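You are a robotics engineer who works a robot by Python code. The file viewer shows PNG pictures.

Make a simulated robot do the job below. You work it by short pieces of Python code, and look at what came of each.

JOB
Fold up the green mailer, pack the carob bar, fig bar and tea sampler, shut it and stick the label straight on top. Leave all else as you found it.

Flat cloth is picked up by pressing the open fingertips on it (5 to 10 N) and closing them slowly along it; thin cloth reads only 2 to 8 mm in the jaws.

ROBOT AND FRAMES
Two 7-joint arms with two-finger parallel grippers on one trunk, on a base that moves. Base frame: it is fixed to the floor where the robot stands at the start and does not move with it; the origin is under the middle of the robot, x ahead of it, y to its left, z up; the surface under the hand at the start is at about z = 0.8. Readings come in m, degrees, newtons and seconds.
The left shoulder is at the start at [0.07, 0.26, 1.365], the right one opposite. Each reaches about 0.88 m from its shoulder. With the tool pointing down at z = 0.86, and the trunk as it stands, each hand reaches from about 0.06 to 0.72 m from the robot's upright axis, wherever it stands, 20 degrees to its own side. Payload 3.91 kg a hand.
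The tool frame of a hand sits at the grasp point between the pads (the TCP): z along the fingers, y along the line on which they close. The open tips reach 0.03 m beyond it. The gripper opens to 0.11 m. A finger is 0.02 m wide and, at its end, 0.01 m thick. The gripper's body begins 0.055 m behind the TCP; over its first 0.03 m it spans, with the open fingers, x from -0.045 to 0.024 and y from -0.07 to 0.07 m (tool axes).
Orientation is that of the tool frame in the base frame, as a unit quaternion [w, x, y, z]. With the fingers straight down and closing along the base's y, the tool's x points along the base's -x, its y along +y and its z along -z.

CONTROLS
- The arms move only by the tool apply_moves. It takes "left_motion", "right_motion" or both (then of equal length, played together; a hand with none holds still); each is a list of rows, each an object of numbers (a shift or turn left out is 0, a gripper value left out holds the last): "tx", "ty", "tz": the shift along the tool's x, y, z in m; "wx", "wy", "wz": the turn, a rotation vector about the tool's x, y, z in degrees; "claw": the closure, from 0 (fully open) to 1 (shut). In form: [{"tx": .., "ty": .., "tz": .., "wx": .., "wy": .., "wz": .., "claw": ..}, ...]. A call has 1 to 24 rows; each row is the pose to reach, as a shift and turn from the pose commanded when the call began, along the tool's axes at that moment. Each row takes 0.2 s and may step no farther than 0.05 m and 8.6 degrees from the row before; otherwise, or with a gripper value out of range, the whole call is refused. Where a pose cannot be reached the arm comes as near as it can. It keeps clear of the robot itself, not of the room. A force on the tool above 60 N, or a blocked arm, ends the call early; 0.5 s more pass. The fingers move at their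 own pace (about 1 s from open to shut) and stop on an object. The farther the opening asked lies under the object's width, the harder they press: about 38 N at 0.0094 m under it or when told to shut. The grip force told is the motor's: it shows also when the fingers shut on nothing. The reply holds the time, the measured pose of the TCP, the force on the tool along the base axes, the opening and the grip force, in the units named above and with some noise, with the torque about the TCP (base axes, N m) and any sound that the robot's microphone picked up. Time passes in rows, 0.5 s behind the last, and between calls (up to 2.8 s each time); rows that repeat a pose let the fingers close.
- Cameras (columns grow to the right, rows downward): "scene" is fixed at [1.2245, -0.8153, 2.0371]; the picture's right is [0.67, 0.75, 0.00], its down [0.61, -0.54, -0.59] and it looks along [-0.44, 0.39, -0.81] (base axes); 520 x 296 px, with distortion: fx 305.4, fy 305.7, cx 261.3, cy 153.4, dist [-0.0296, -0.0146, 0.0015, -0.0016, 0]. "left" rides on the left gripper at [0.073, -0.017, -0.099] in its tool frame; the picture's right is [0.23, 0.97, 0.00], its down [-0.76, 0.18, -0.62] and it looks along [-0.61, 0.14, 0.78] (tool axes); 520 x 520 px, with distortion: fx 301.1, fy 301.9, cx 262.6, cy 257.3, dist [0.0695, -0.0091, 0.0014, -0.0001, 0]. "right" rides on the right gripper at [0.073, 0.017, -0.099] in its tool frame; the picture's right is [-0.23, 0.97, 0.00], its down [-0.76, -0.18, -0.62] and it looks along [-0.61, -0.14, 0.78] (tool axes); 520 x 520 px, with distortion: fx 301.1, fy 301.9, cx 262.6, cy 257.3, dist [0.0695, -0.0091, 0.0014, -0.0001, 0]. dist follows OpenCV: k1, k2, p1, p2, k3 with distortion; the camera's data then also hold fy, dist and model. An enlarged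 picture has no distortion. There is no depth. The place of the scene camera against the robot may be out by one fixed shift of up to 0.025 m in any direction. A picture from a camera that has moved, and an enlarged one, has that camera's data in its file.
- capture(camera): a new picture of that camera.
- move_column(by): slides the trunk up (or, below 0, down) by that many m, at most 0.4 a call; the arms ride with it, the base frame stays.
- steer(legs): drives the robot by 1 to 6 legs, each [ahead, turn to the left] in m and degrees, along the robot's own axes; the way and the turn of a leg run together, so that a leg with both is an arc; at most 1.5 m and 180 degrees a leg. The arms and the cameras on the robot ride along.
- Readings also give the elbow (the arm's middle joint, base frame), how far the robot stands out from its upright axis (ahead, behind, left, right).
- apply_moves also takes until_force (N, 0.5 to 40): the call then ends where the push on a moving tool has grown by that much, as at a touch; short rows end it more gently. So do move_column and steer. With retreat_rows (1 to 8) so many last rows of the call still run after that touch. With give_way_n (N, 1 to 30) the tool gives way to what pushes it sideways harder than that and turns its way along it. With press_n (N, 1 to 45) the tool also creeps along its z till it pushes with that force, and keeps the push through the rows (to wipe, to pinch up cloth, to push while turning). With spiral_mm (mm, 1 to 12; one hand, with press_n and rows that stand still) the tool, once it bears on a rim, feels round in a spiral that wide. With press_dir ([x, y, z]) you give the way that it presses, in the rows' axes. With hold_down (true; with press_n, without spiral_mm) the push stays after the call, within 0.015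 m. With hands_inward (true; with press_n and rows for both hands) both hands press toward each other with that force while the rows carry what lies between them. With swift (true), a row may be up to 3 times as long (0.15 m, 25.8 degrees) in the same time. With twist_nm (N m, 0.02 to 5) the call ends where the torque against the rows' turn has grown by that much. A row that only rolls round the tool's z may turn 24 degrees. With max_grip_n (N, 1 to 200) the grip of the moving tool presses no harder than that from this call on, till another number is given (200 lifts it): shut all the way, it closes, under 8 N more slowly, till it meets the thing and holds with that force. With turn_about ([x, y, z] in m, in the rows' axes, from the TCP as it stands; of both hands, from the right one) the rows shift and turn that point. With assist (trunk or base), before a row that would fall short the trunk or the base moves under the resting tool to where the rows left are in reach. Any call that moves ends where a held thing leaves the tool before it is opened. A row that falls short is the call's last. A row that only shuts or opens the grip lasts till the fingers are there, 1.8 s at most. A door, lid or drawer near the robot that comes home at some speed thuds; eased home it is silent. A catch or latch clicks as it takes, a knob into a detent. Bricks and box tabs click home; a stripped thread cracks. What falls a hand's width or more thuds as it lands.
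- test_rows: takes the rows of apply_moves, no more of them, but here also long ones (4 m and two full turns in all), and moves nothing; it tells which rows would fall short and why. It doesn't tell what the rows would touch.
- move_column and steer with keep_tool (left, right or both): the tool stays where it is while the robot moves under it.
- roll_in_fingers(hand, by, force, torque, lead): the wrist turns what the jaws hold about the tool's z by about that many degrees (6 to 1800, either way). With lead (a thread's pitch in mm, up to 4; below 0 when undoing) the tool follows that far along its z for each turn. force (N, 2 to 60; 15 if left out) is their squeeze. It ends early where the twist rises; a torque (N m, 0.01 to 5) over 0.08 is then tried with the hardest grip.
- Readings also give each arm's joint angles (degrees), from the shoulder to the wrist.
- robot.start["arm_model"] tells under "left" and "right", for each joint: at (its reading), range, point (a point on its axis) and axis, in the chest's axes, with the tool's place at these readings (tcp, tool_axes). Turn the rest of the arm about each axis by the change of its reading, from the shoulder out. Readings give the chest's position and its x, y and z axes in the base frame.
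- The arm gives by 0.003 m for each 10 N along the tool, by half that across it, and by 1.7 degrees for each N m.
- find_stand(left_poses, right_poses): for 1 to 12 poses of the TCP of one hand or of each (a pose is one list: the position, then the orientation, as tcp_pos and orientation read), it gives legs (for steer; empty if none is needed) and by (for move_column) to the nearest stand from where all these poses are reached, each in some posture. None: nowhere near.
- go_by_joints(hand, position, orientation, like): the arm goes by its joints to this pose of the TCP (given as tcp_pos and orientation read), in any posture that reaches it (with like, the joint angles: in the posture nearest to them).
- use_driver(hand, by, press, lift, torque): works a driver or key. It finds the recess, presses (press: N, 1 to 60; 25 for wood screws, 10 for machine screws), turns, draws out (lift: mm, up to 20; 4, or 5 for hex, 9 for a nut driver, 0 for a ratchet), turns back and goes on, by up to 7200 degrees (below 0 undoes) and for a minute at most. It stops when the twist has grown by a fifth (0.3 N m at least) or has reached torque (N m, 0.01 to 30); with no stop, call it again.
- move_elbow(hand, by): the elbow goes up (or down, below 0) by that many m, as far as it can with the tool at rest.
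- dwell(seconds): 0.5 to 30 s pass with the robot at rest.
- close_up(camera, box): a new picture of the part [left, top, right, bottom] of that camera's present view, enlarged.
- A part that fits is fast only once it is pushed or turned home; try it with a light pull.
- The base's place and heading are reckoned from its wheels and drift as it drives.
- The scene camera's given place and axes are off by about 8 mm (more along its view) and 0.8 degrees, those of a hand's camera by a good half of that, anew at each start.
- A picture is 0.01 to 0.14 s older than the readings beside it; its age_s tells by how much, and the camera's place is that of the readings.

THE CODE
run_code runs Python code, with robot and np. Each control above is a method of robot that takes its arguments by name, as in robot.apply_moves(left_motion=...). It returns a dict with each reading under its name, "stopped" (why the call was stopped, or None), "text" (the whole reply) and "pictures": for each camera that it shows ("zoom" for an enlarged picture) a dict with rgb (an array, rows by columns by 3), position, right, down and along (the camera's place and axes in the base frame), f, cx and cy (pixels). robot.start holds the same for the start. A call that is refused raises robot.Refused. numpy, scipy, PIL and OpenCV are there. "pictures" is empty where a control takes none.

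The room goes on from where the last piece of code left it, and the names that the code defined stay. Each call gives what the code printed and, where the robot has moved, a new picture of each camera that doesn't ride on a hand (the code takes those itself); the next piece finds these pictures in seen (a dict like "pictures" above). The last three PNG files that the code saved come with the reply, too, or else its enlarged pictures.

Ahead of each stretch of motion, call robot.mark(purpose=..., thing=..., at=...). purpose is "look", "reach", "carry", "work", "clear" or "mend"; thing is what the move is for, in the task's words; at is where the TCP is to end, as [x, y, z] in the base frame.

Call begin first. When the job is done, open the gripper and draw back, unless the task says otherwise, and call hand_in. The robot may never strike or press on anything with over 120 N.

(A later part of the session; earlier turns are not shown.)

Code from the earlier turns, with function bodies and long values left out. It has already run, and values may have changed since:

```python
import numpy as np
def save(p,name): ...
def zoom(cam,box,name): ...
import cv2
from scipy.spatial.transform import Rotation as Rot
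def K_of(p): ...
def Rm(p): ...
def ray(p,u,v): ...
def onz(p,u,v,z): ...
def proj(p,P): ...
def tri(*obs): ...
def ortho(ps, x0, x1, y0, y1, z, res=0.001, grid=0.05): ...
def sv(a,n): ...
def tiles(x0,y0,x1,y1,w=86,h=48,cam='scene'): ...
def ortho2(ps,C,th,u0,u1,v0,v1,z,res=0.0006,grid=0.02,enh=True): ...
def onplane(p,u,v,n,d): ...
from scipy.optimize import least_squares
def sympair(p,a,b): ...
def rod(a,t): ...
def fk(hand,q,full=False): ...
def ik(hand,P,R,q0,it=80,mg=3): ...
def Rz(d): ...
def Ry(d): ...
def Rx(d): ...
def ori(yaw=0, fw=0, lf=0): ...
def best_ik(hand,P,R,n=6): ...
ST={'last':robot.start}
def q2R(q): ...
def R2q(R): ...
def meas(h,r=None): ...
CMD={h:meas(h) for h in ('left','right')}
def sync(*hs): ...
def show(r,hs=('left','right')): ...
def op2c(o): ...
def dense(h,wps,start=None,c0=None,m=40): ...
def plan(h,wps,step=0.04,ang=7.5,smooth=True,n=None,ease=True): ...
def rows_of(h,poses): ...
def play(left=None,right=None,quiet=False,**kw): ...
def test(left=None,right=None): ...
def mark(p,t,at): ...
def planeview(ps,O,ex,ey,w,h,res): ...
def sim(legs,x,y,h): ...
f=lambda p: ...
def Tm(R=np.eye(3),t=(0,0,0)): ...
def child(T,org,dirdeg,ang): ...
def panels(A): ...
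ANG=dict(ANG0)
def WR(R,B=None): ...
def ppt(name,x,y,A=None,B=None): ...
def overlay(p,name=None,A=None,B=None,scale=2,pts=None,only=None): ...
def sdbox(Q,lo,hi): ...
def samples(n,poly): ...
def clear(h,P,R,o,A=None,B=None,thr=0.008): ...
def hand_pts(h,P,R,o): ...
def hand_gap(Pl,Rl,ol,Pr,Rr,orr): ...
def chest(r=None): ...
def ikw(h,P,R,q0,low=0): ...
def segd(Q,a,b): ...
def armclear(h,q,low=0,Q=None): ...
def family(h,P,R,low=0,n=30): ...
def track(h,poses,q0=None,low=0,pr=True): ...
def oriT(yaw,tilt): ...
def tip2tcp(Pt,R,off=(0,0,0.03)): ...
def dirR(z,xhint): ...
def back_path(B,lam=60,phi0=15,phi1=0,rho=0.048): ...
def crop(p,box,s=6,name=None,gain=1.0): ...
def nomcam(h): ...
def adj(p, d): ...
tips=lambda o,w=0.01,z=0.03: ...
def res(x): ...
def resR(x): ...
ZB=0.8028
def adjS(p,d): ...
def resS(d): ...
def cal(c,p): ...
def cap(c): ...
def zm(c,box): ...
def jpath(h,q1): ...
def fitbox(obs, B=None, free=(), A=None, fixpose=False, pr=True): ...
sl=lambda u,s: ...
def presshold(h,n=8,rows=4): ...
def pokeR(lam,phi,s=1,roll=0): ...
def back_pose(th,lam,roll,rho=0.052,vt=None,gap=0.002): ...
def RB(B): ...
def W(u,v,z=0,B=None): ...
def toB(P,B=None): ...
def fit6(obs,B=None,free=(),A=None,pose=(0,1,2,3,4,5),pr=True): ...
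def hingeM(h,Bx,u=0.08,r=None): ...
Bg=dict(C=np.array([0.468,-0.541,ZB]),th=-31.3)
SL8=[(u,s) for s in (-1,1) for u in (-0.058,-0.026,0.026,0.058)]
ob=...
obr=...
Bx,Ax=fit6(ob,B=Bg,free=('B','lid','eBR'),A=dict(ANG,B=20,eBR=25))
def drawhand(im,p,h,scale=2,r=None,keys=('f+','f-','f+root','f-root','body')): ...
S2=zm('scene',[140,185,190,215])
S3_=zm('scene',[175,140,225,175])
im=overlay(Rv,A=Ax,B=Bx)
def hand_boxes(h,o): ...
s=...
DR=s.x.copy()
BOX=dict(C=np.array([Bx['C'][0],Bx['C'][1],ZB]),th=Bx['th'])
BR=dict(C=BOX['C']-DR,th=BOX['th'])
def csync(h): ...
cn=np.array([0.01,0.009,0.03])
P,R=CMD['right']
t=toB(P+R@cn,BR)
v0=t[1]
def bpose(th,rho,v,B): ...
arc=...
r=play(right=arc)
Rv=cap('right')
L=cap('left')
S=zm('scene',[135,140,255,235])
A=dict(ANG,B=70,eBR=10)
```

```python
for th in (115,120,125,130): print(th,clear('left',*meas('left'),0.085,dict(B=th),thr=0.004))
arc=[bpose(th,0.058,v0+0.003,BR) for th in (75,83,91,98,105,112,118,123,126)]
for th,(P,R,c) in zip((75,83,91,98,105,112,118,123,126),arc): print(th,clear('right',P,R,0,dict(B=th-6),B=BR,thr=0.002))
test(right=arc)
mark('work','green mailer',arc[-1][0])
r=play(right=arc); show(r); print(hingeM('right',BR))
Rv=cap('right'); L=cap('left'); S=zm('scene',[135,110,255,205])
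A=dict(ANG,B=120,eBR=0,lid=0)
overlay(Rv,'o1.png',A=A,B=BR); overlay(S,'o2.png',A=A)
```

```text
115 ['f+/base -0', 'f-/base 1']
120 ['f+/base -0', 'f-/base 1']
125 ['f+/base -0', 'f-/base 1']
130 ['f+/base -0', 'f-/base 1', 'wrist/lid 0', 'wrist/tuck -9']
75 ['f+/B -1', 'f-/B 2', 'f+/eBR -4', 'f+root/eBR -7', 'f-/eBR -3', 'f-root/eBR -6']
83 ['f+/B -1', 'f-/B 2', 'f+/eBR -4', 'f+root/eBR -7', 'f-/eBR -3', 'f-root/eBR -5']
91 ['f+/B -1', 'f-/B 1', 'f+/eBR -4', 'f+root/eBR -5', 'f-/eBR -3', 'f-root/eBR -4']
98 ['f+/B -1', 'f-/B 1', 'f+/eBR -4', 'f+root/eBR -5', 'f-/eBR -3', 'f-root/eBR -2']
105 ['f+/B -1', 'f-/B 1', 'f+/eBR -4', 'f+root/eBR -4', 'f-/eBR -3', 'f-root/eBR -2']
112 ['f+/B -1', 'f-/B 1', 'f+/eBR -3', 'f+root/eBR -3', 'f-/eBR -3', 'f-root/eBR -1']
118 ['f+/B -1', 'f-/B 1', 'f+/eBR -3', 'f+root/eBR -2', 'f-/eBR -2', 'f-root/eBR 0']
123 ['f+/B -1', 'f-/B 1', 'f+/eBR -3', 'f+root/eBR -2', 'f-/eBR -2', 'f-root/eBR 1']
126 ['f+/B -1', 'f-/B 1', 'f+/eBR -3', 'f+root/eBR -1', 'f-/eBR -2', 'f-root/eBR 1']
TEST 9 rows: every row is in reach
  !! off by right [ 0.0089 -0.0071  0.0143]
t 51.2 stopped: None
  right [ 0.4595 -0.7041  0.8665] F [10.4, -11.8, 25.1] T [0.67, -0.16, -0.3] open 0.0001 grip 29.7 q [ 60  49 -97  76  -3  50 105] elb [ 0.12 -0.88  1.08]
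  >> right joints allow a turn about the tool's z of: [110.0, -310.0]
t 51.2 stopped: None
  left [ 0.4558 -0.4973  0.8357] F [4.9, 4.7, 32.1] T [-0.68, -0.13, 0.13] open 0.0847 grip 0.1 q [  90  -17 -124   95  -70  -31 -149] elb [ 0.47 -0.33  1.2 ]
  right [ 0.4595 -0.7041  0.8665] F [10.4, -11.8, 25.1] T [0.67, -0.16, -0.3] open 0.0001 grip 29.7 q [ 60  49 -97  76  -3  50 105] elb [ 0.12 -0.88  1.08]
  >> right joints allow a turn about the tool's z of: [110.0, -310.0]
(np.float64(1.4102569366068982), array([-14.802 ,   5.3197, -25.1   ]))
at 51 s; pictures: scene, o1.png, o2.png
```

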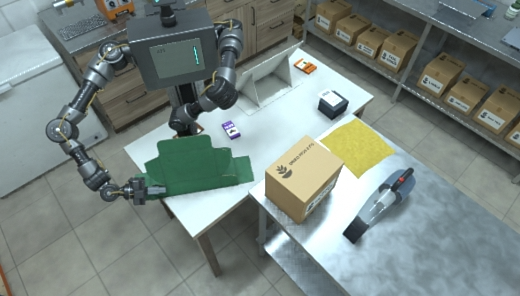

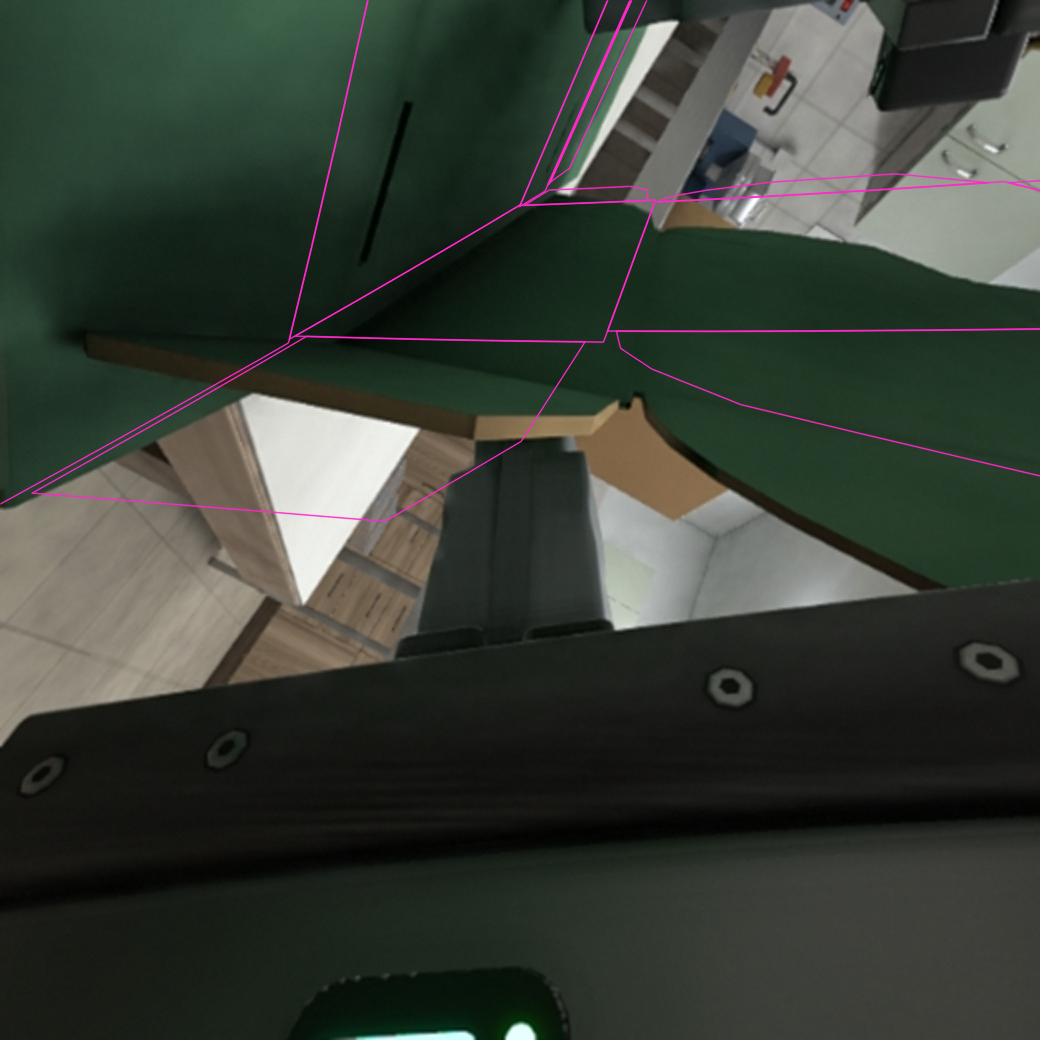

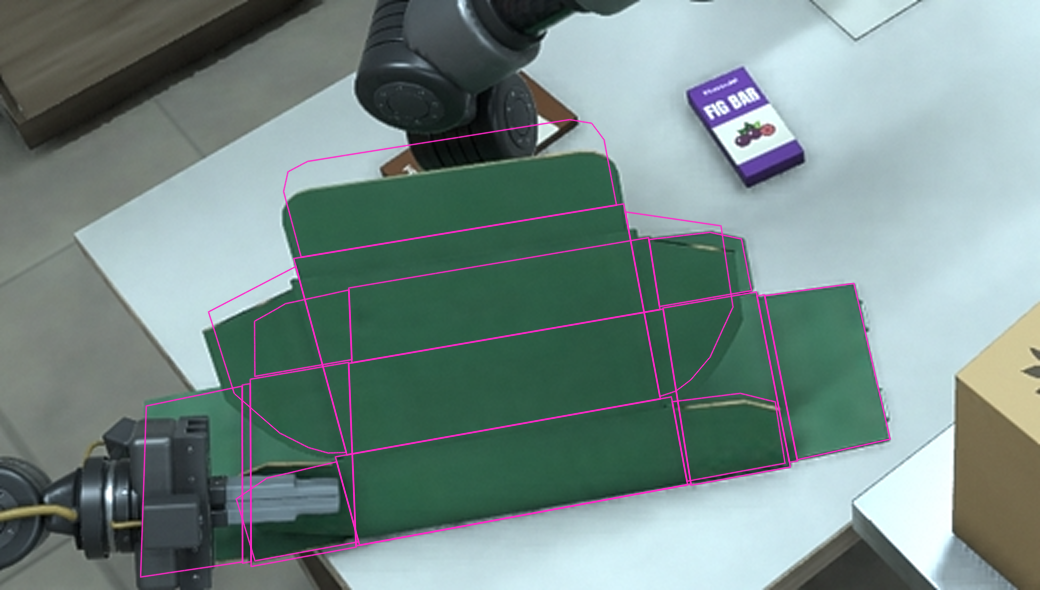

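```python
arc=[bpose(th,0.059,v0+0.002,BR) for th in (118,110,102,94,87,84)]
mark('clear','green mailer',arc[-1][0])
r=play(right=arc); show(r); print(hingeM('right',BR))
Rv=cap('right'); L=cap('left'); S=zm('scene',[135,125,255,220])
A=dict(ANG,B=82,eBR=10,lid=0)
overlay(Rv,'o1.png',A=A,B=BR); overlay(S,'o2.png',A=A)
```

```text
!! off by right [ 0.0001 -0.0033  0.0005]
t 52.8 stopped: None
  right [ 0.4817 -0.7209  0.8557] F [-2.2, -2.5, -2.1] T [-0.07, 0.01, 0.06] open 0.0001 grip 30.0 q [ 59  44 -89  65 -18  54 134] elb [ 0.14 -0.86  1.07]
  >> right joints allow a turn about the tool's z of: [80.0, -360.0]
t 52.8 stopped: None
  left [ 0.4546 -0.4987  0.8338] F [1.3, 4.6, 29.8] T [-0.06, -0.2, 0.11] open 0.0847 grip 0.1 q [  90  -18 -124   95  -71  -30 -150] elb [ 0.47 -0.33  1.2 ]
  right [ 0.4817 -0.7209  0.8557] F [-2.2, -2.5, -2.1] T [-0.07, 0.01, 0.06] open 0.0001 grip 30.0 q [ 59  44 -89  65 -18  54 134] elb [ 0.14 -0.86  1.07]
  >> right joints allow a turn about the tool's z of: [80.0, -360.0]
(np.float64(-0.026380522526468553), array([0.7212, 3.2511, 2.1   ]))
at 53 s; pictures: scene, o1.png, o2.png
```

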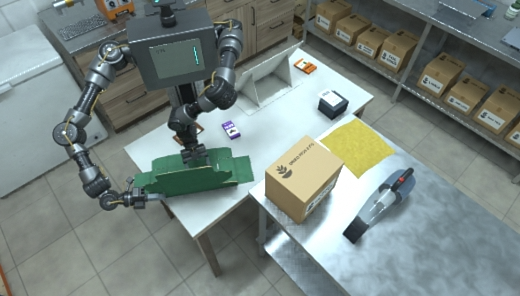

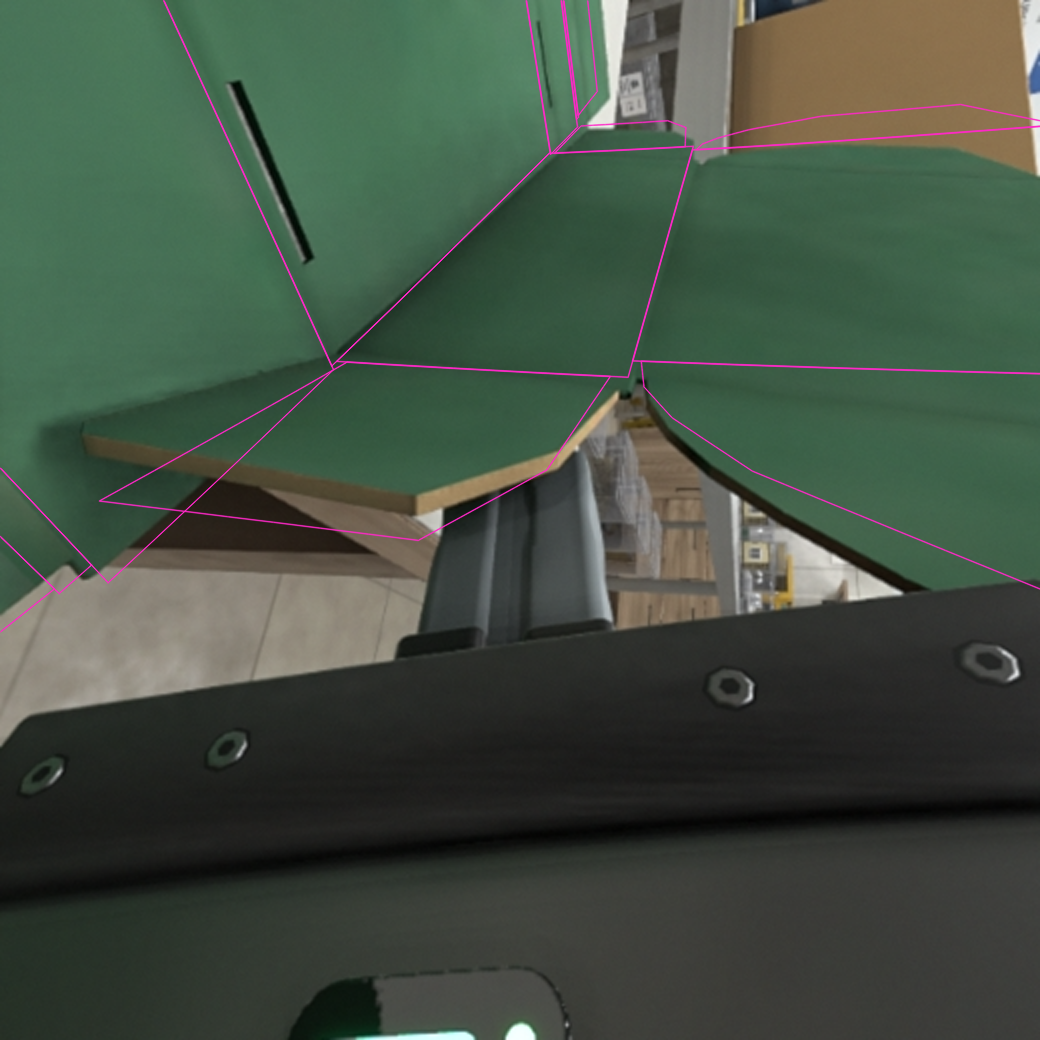

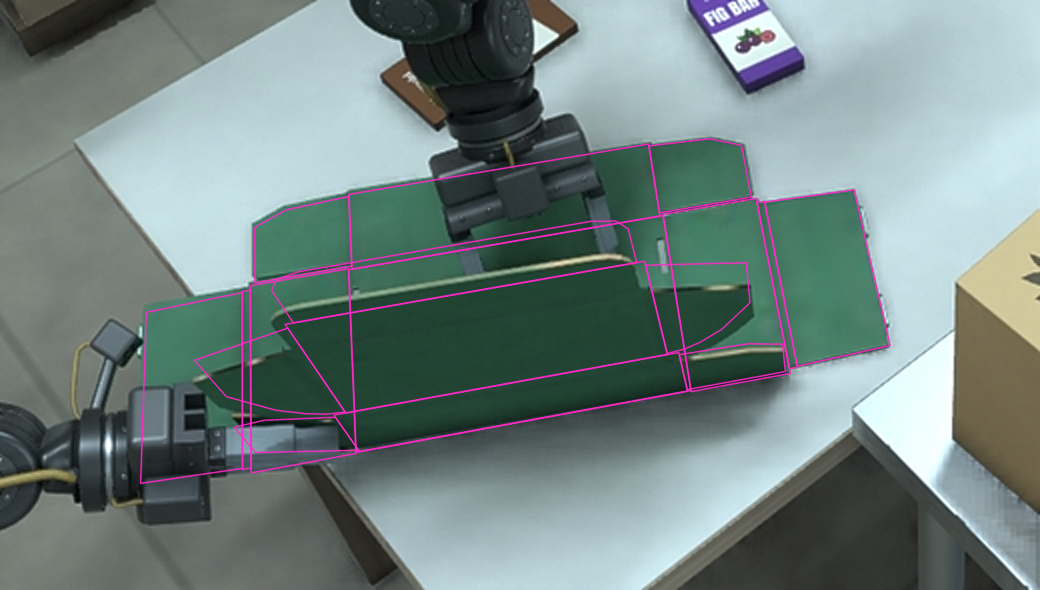

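```python
csync('right'); P,R=CMD['right']; print(toB(P+R[:,2]*0.03,BR))
Re=WR(pokeR(75,0),BR)
mark('reach','green mailer',W(0.112,-0.195,0.05,BR))
pl=plan('right',[(P+RB(BR)@np.array([0.008,-0.006,-0.001]),Re,1.),(W(0.110,-0.195,0.050,BR),Re,1.)],step=0.02)
r=play(right=pl)
Rv=cap('right'); L=cap('left'); S=zm('scene',[135,125,255,220])
A=dict(ANG,B=77,eBR=15,lid=0)
overlay(Rv,'o1.png',A=A,B=BR); sv(crop(S,(60,60,460,260),3,gain=1.3),'o2.png');  sv(crop(Rv,(0,0,520,330),2,gain=1.3),'o3.png')
```

```text
[ 0.0994 -0.1234  0.0508]
  !! off by right [ 0.0025  0.0007 -0.0034]
t 54.7 stopped: None
  right [ 0.4735 -0.7619  0.8442] F [1.2, -0.8, -0.5] T [-0.02, -0.02, 0.01] open 0.0001 grip 29.7 q [ 60  43 -91  56 -19  62 132] elb [ 0.14 -0.86  1.07]
  >> right joints allow a turn about the tool's z of: [90.0, -360.0]
at 55 s; pictures: scene, o1.png, o2.png, o3.png
```

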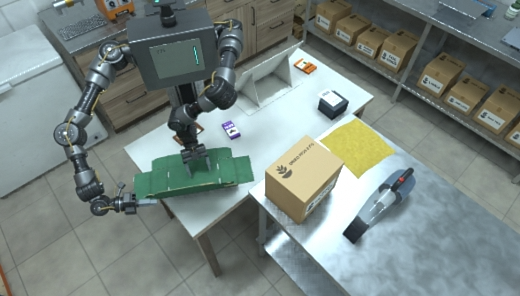

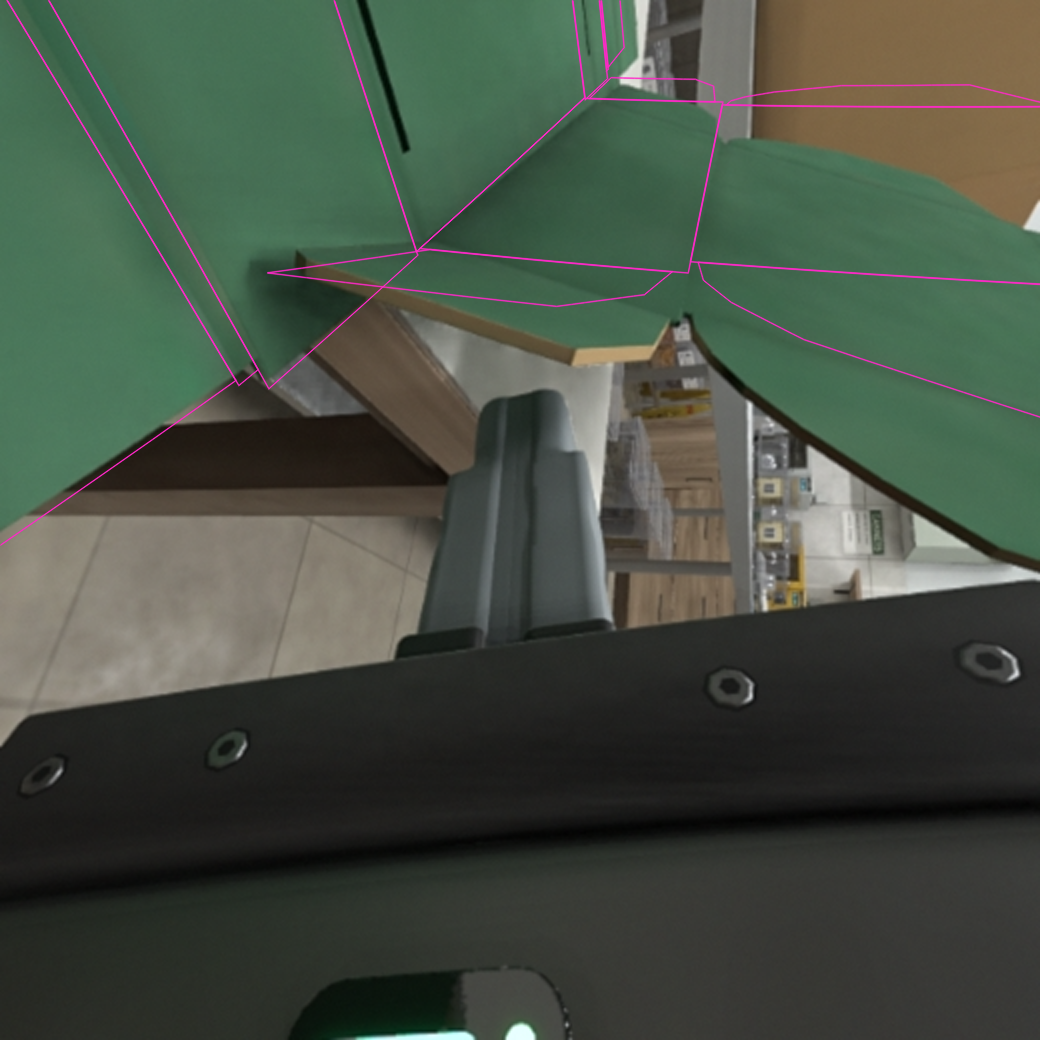

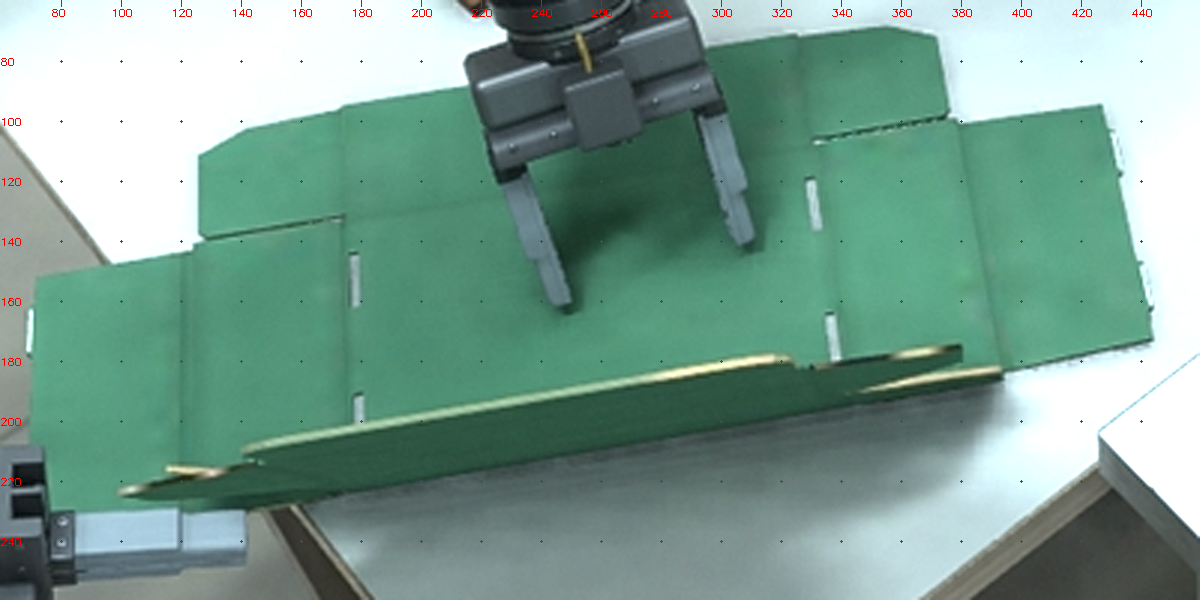

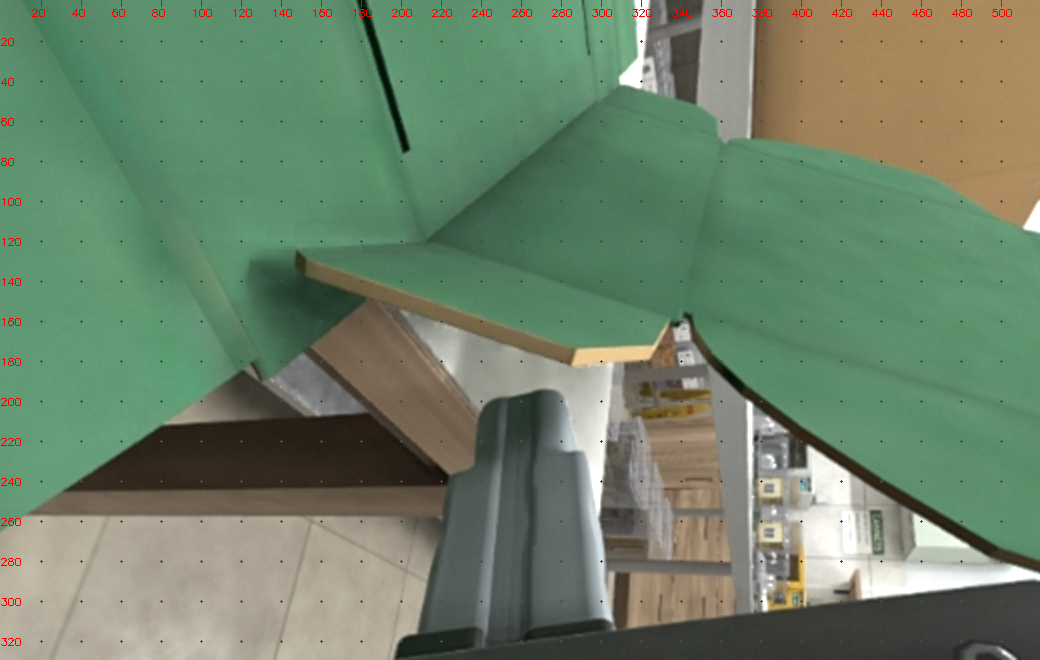

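```python
ob=[(S,'base',sl(u,s),uv) for (u,s),uv in zip([(-0.058,-1),(-0.026,-1),(0.026,-1),(-0.058,1),(-0.026,1),(0.026,1)],[(177.5,143),(178,162),(179,190),(329.6,118.4),(332,136.3),(336,163.3)])]
ob+=[(S,'wR',(0.063,0.125),(99.5,222.5)),(S,'wL',(0.063,-0.125),(380,175)),(S,'eBL',(0.073,-0.055),(393.5,182.5)),(S,'eBR',(0.073,0.055),(115,215))]
Bx,Ax=fit6(ob,free=('B','lid','eBR'),A=dict(ANG,B=70,eBR=15),pose=(0,1,3))
obr=[(Rv,'base',sl(0.058,-1),(202.5,75)),(Rv,'sR',(0.074,0.081),(132,189)),(Rv,'eBR',(0.073,0.055),(286,173)),(Rv,'eBR',(0.049,0.067),(324,172)),(Rv,'base',(0.08,-0.12),(213,119.5)),(Rv,'B',(0.074,-0.115),(341,157)),(Rv,'B',(0.074,0.115),(361,70)),(Rv,'base',sl(0.058,1),(294,27)),(Rv,'wR',(0.062,0.062),(498,274))]
Br,Ar=fit6(obr,B=BR,free=('B','lid','eBR'),A=Ax,pose=(0,1,2,3))
print(Bx['C']-Br['C'])
```

```text
box [ 0.4701 -0.5392  0.8028] th -29.4 pitch 0.0 roll 0.0 {'B': 64.7, 'lid': 0.2, 'eBR': 16.5} res [ 0.5  0.6  0.5 -0.9  0.4  0.6  0.1  0.1  0.2 -0.9  0.2  0.4 -0.5  0.6 -1.1 -0.4 -1.7 -0.1  1.7  0.3]
box [ 0.4688 -0.5421  0.8016] th -30.6 pitch 0.0 roll 0.0 {'B': 67.7, 'lid': -4.4, 'eBR': 14.9} res [-3.7 -2.2 -3.1  0.9  4.1  2.1  5.  -0.1 -2.5  3.4  4.1 -1.   0.1  1.4 -2.6  2.  -3.7 -4.3]
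[0.0013 0.0029 0.0012]
at 55 s; pictures: none, as the robot has not moved
```

```python
BOX=dict(C=Bx['C'].copy(),th=-29.6); ANG.update(B=65.5,lid=0,eBR=16)
DR=np.array([0.003,0.001,0.003]); BR=dict(C=BOX['C']-DR,th=-30.0)
def push_pose(name,xy,A,Rb,B,o=0.0,gap=0.002,corners=None,side=-1):
    # hand whose fingertip just touches the panel's outer (side=-1) or inner face at xy
    T=panels(A)[name][0]; n=T[:3,2]*(-side); pt=(T@np.array([xy[0],xy[1],0,1]))[:3]
    cs=np.array(corners if corners is not None else [(x,y,0.03) for x in (-0.01,0.01) for y in (-0.009,0.009)])
    c0=cs.mean(0); sup=((cs-c0)@Rb.T)@n
    return W(*(pt-n*(sup.max()+gap)-Rb@c0),B=B),RB(B)@Rb,op2c(o)
sync('right')
Rb=pokeR(74,0)
es=(20,32,46,60,74,88,102,114,124,130)
arc=[push_pose('eBR',(0.052,0.036),dict(ANG,B=np.interp(e,[16,40,90],[65,70,66]),eBR=e),Rb,BR) for e in es]
for e,(P,R,c) in zip(es,arc): print(e,toB(P+R[:,2]*0.03,BR),clear('right',P,R,0,dict(ANG,B=np.interp(e,[16,40,90],[65,70,66]),eBR=e),B=BR,thr=0.002),'gap %.3f'%hand_gap(*meas('left'),0.085,P,R,0))
test(right=arc)
mark('work','green mailer',arc[-1][0])
r=play(right=arc); print(r['right_contact_force'])
Rv=cap('right'); overlay(Rv,'o1.png',A=dict(ANG,eBR=130),B=BR)
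```

```text
20 [ 0.0912 -0.1729  0.0345] [] gap 0.172
32 [ 0.0786 -0.1705  0.0393] [] gap 0.164
46 [ 0.0656 -0.164   0.0438] [] gap 0.153
60 [ 0.0562 -0.154   0.0481] [] gap 0.140
74 [ 0.0498 -0.1409  0.0517] [] gap 0.126
88 [ 0.0472 -0.1257  0.0539] ['f+/eBR 2'] gap 0.112
102 [ 0.0471 -0.1137  0.054 ] [] gap 0.102
114 [ 0.0488 -0.1038  0.0533] [] gap 0.094
124 [ 0.0516 -0.0959  0.0521] [] gap 0.089
130 [ 0.0534 -0.0919  0.0512] [] gap 0.087
TEST 10 rows: every row is in reach
t 57.2 stopped: None
  right [ 0.4513 -0.6724  0.8601] F [-0.8, -0.5, -0.5] T [0.03, 0.0, -0.01] open 0.0001 grip 29.5 q [ 56  49 -88  83 -15  41 138] elb [ 0.1  -0.88  1.07]
  >> right joints allow a turn about the tool's z of: [70.0, -340.0]
[-0.8, -0.5, -0.5]
at 57 s; pictures: scene, o1.png
```

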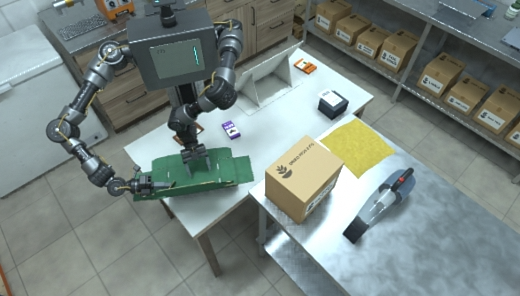

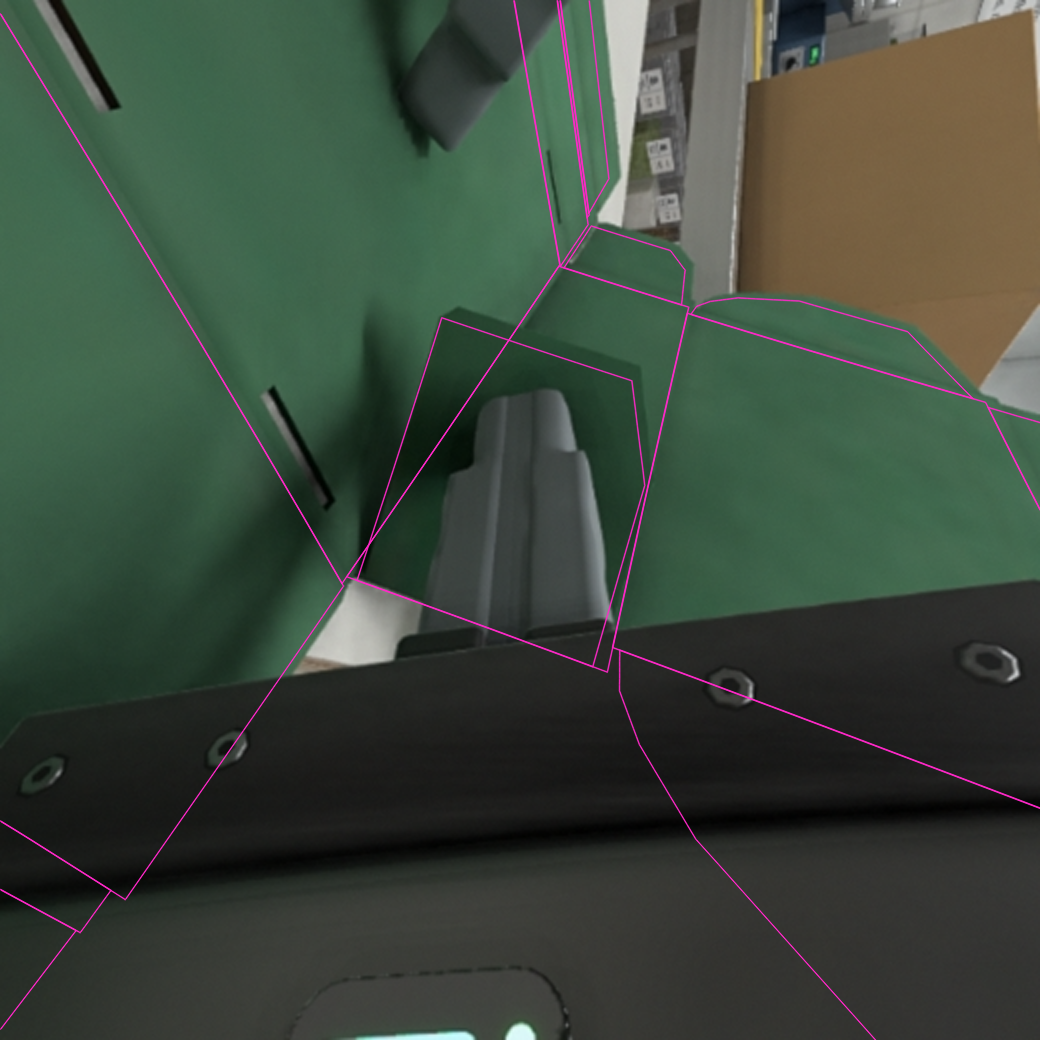

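```python
sync('right'); P,R=CMD['right']
mark('clear','green mailer',W(0.02,-0.225,0.075,BR))
pl=plan('right',[(P+RB(BR)@np.array([-0.008,-0.04,0.004]),R,1.),(W(0.015,-0.215,0.08,BR),RB(BR)@pokeR(60,0),0.8)],step=0.03)
r=play(right=pl)
Rv=cap('right'); S=zm('scene',[135,125,255,220])
overlay(Rv,'o1.png',A=dict(ANG,eBR=80),B=BR); overlay(S,'o2.png',A=dict(ANG,eBR=80))
```

```text
!! off by right [-0.0021 -0.0003 -0.0031]
t 58.6 stopped: None
  right [ 0.3705 -0.7341  0.8767] F [0.0, 0.5, -0.3] T [0.02, 0.0, 0.02] open 0.022 grip 0.0 q [ 64  63 -94  95 -26  34 134] elb [ 0.04 -0.91  1.14]
  >> right joints allow a turn about the tool's z of: [40.0, -320.0]
at 59 s; pictures: scene, o1.png, o2.png
```

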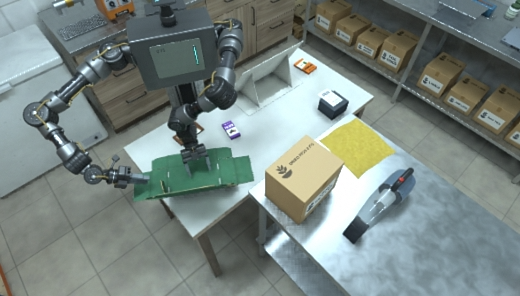

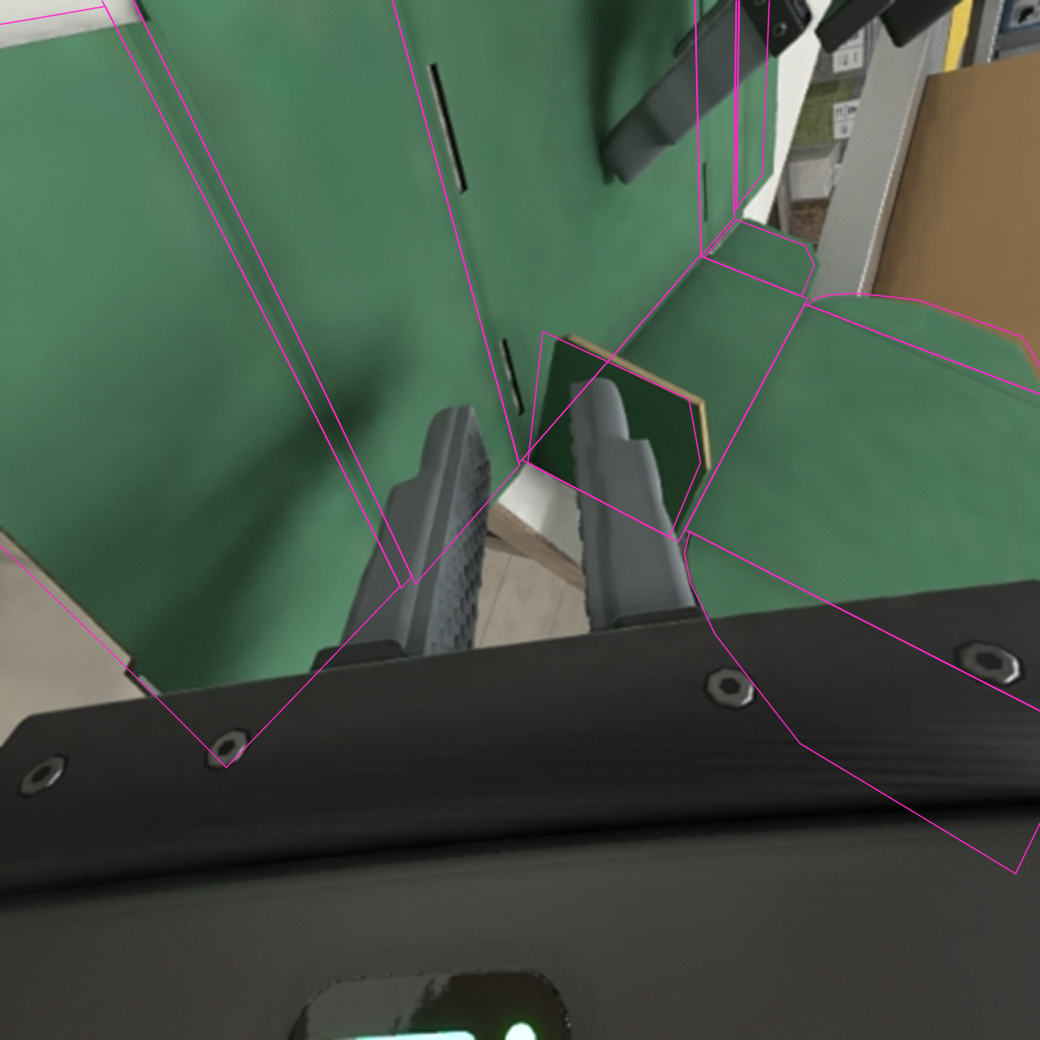

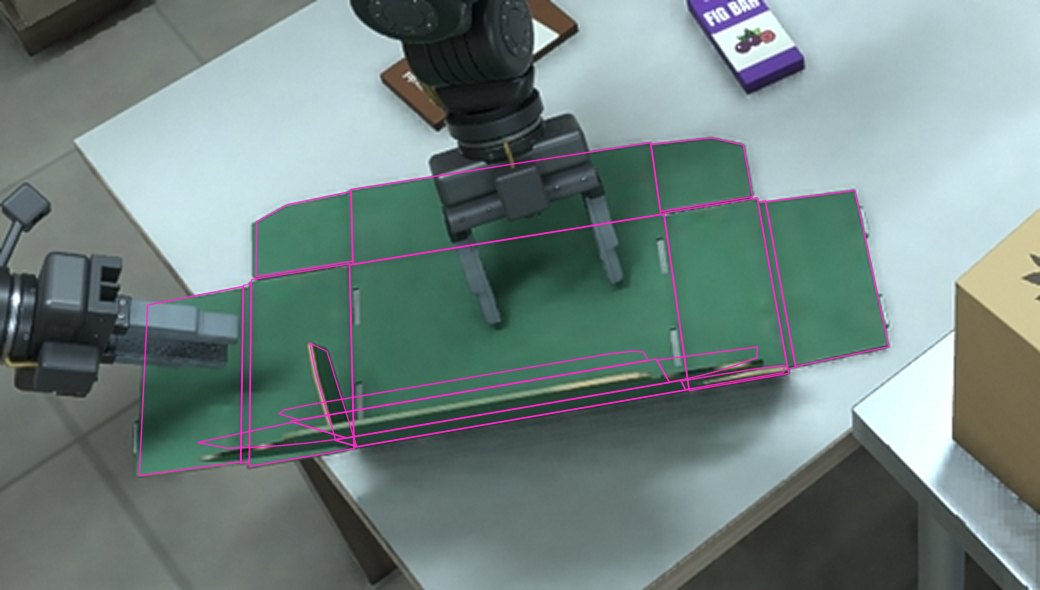

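```python
ANG.update(B=63.5,eBR=80)
sync('left','right')
Rl=WR(ori(14)); Pl=W(0.028,0.062,0.03)
P,R=CMD['left']
lp=plan('left',[(P+[0,0,0.012],R,None),(Pl+[0,0,0.010],Rl,op2c(0.07)),(Pl+[0,0,0.003],Rl,op2c(0.07))],step=0.025)
vR=-0.068; oR=0.08
Rbf=ori(90,3,0); print(Rbf)
padc=np.array([0,1,0])*(-np.sign((Rbf[:,1])[0]))*oR/2+np.array([0,0,0.03]); print(padc)   # outer pad's tip edge
def fpose(u,z,B=None): B=B or BR; return W(*(np.array([u,vR,z])-Rbf@padc),B=B),RB(B)@Rbf,op2c(oR)
rp=plan('right',[(W(-0.05,-0.16,0.10,BR),RB(BR)@ori(40,0,25),0.5),fpose(-0.158,0.035),fpose(-0.160,0.012)],step=0.035)
test(left=lp,right=rp)
N=max(len(lp),len(rp))
for i in range(N):
    a=lp[min(i,len(lp)-1)]; b=rp[min(i,len(rp)-1)]
    print(i,'gap %.3f'%hand_gap(a[0],a[1],0.08,b[0],b[1],0.11*(1-b[2])),clear('left',a[0],a[1],0.08,thr=0.003),clear('right',b[0],b[1],0.11*(1-b[2]),B=BR,thr=0.003))
for th in (45,90,120,145):
    a=np.radians(th); rho=0.072 if th<60 else 0.06
    P,R,c=fpose(-0.08-rho*np.cos(a)-0.002*np.sin(a),rho*np.sin(a)-0.002*np.cos(a)); print(th,'gap %.3f'%hand_gap(Pl,Rl,0.07,P,R,oR),clear('right',P,R,oR,dict(ANG,F=th),B=BR,thr=0.004),clear('left',Pl,Rl,0.07,dict(ANG,F=th),thr=0.004))
print('carob in box',[toB((x,y,0.81)) for x,y in ((0.28,-0.487),(0.267,-0.34))])
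```

```text
[[-0.     -0.9986  0.0523]
 [-1.      0.      0.    ]
 [-0.     -0.0523 -0.9986]]
[0.   0.04 0.03]
TEST 17 rows: every row is in reach
0 gap 0.152 [] []
1 gap 0.147 [] []
2 gap 0.144 [] []
3 gap 0.147 [] []
4 gap 0.152 [] []
5 gap 0.141 [] []
6 gap 0.132 [] []
7 gap 0.125 [] []
8 gap 0.120 [] []
9 gap 0.110 [] []
10 gap 0.092 [] []
11 gap 0.079 [] []
12 gap 0.066 [] []
13 gap 0.055 [] []
14 gap 0.050 [] []
15 gap 0.045 [] []
16 gap 0.046 [] []
45 gap 0.037 ['f+/F 1'] ['f+/base 0', 'f-/base 0']
90 gap 0.028 ['f+/F 2'] ['f+/base 0', 'f-/base 0']
120 gap 0.030 ['f+/F 2'] ['f+/base 0', 'f-/base 0']
145 gap 0.026 ['f+/F 2'] ['f+/base 0', 'f-/base 0']
carob in box [array([-0.191 , -0.0485,  0.0072]), array([-0.2749,  0.0729,  0.0072])]
at 59 s; pictures: scene
```

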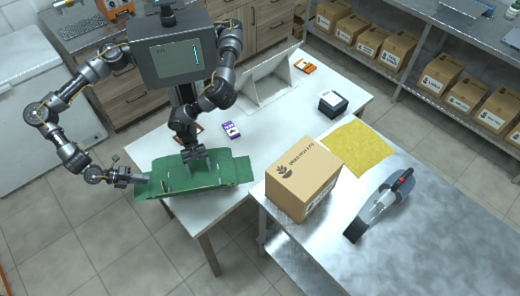

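```python
P,R=CMD['left']
lp=plan('left',[(P+[0,0,0.018],R,None),(Pl+[0,0,0.016],Rl,op2c(0.07)),(Pl+[0,0,0.010],Rl,op2c(0.07))],step=0.02)
mark('reach','green mailer',rp[-1][0])
r=play(left=lp,right=rp); sync()
print(toB(meas('left')[0]))
r=presshold('left',20,5); print(toB(meas('left')[0]))
Rv=cap('right'); L=cap('left'); S=zm('scene',[135,125,255,220])
overlay(Rv,'o1.png',B=BR); overlay(S,'o2.png'); overlay(L,'o3.png')
```

```text
!! off by left [ 0.0032 -0.0004 -0.0104]
  !! off by right [0.0027 0.0009 0.005 ]
t 63.6 stopped: None
  left [ 0.5282 -0.4995  0.8324] F [-0.3, 1.6, 9.7] T [-0.06, -0.04, 0.03] open 0.0703 grip 0.1 q [  96  -14 -138   71  -43   21 -172] elb [ 0.49 -0.31  1.24]
  right [ 0.3304 -0.5373  0.8489] F [0.1, 0.0, 0.2] T [0.03, -0.02, -0.04] open 0.0802 grip 0.0 q [  87   14 -115  124  -71  -18  115] elb [ 0.32 -0.75  1.2 ]
  >> left joints allow a turn about the tool's z of: [0.0, -360.0] | right joints allow a turn about the tool's z of: [50.0, -290.0]
[0.031  0.0632 0.0296]
t 64.8 stopped: None
  left [ 0.5281 -0.4995  0.8322] F [-1.2, 2.9, 19.4] T [-0.04, -0.09, -0.03] open 0.0703 grip 0.0 q [  96  -14 -138   70  -43   21 -172] elb [ 0.49 -0.31  1.24]
  >> left joints allow a turn about the tool's z of: [0.0, -360.0]
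[0.0309 0.0631 0.0294]
at 65 s; pictures: scene, o1.png, o2.png, o3.png
```

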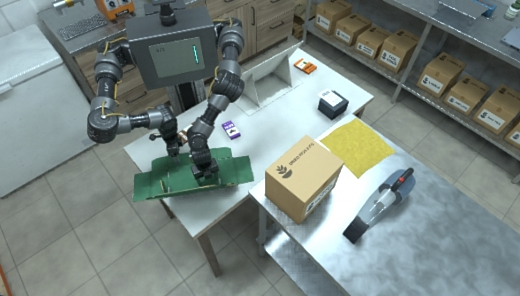

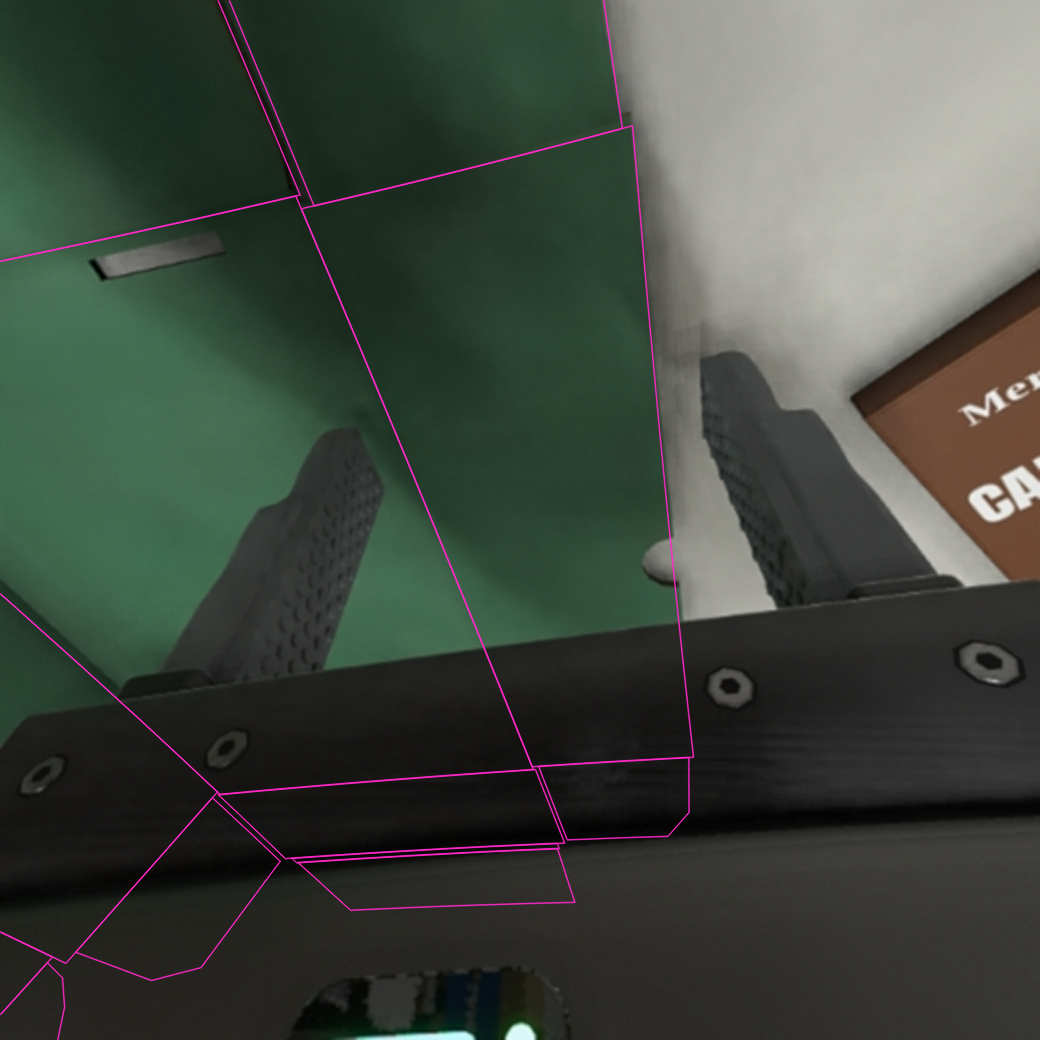

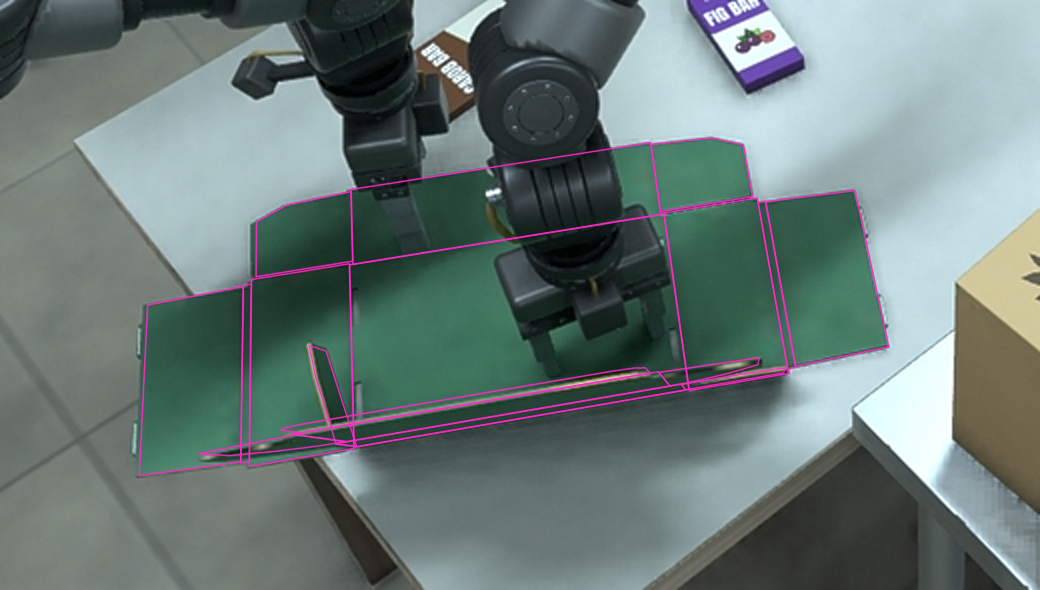

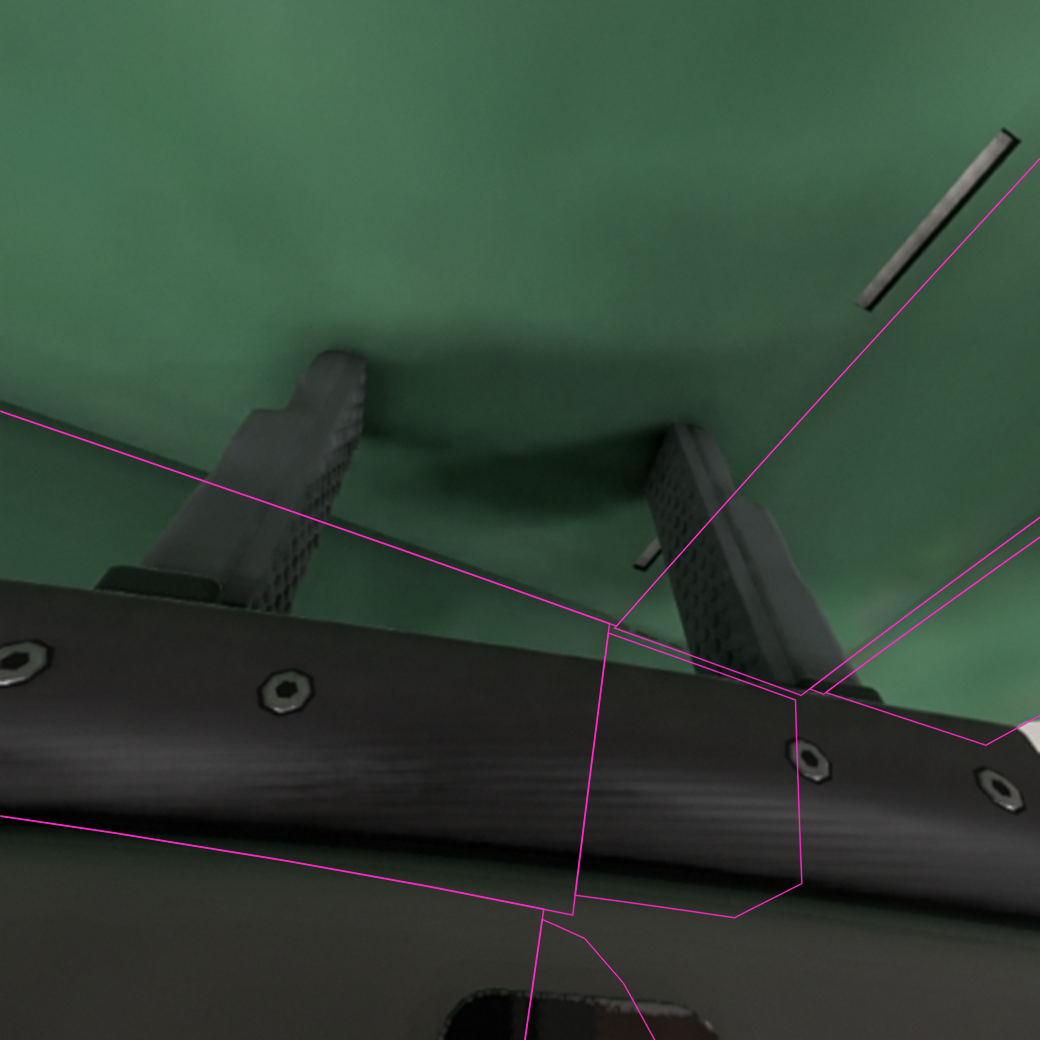

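```python
P,R=meas('right'); pe=toB(P+R@padc,BR); print(pe, Rz(-BR['th'])@R)
mark('reach','green mailer',fpose(-0.152,-0.002)[0])
du=-0.158-pe[0]; U=RB(BR)[:,0]
Rt=RB(BR)@Rbf
r=play(right=[(P+U*du*min(1,k/2)+[0,0,-d],Rt,None) for k,d in enumerate((0.005,0.010,0.013,0.016,0.018,0.020,0.022,0.024,0.026,0.028),1)],until_force=2.5)
P,R=meas('right'); print(toB(P+R@padc,BR))
Rv=cap('right'); z=zm('right',[290,130,420,260]); im=overlay(z,B=BR); sv(drawhand(im,z,'right',keys=('f+',)),'o1.png')
```

```text
[-0.1591 -0.0656  0.0175] [[-0.0044 -0.9989  0.0466]
 [-1.      0.0045  0.0007]
 [-0.0009 -0.0466 -0.9989]]
t 66.6 stopped: stopped in row 6 (right hand): the force on the tool changed by as much as was asked; the commanded pose now lies on the row's line, as far along as the tool got
  right [ 0.33   -0.5373  0.8314] F [0.2, -0.5, -0.2] T [-0.03, 0.0, 0.01] open 0.0803 grip 0.0 q [  85   14 -116  122  -70  -20  113] elb [ 0.32 -0.75  1.18]
  >> right joints allow a turn about the tool's z of: [60.0, -290.0] | stopped in row 6 (right hand): the force on the tool changed by as much as was asked; the commanded pose now lies on the row's line, as far along as the tool got
[-0.1587 -0.0662 -0.0003]
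at 67 s; pictures: scene, o1.png
```

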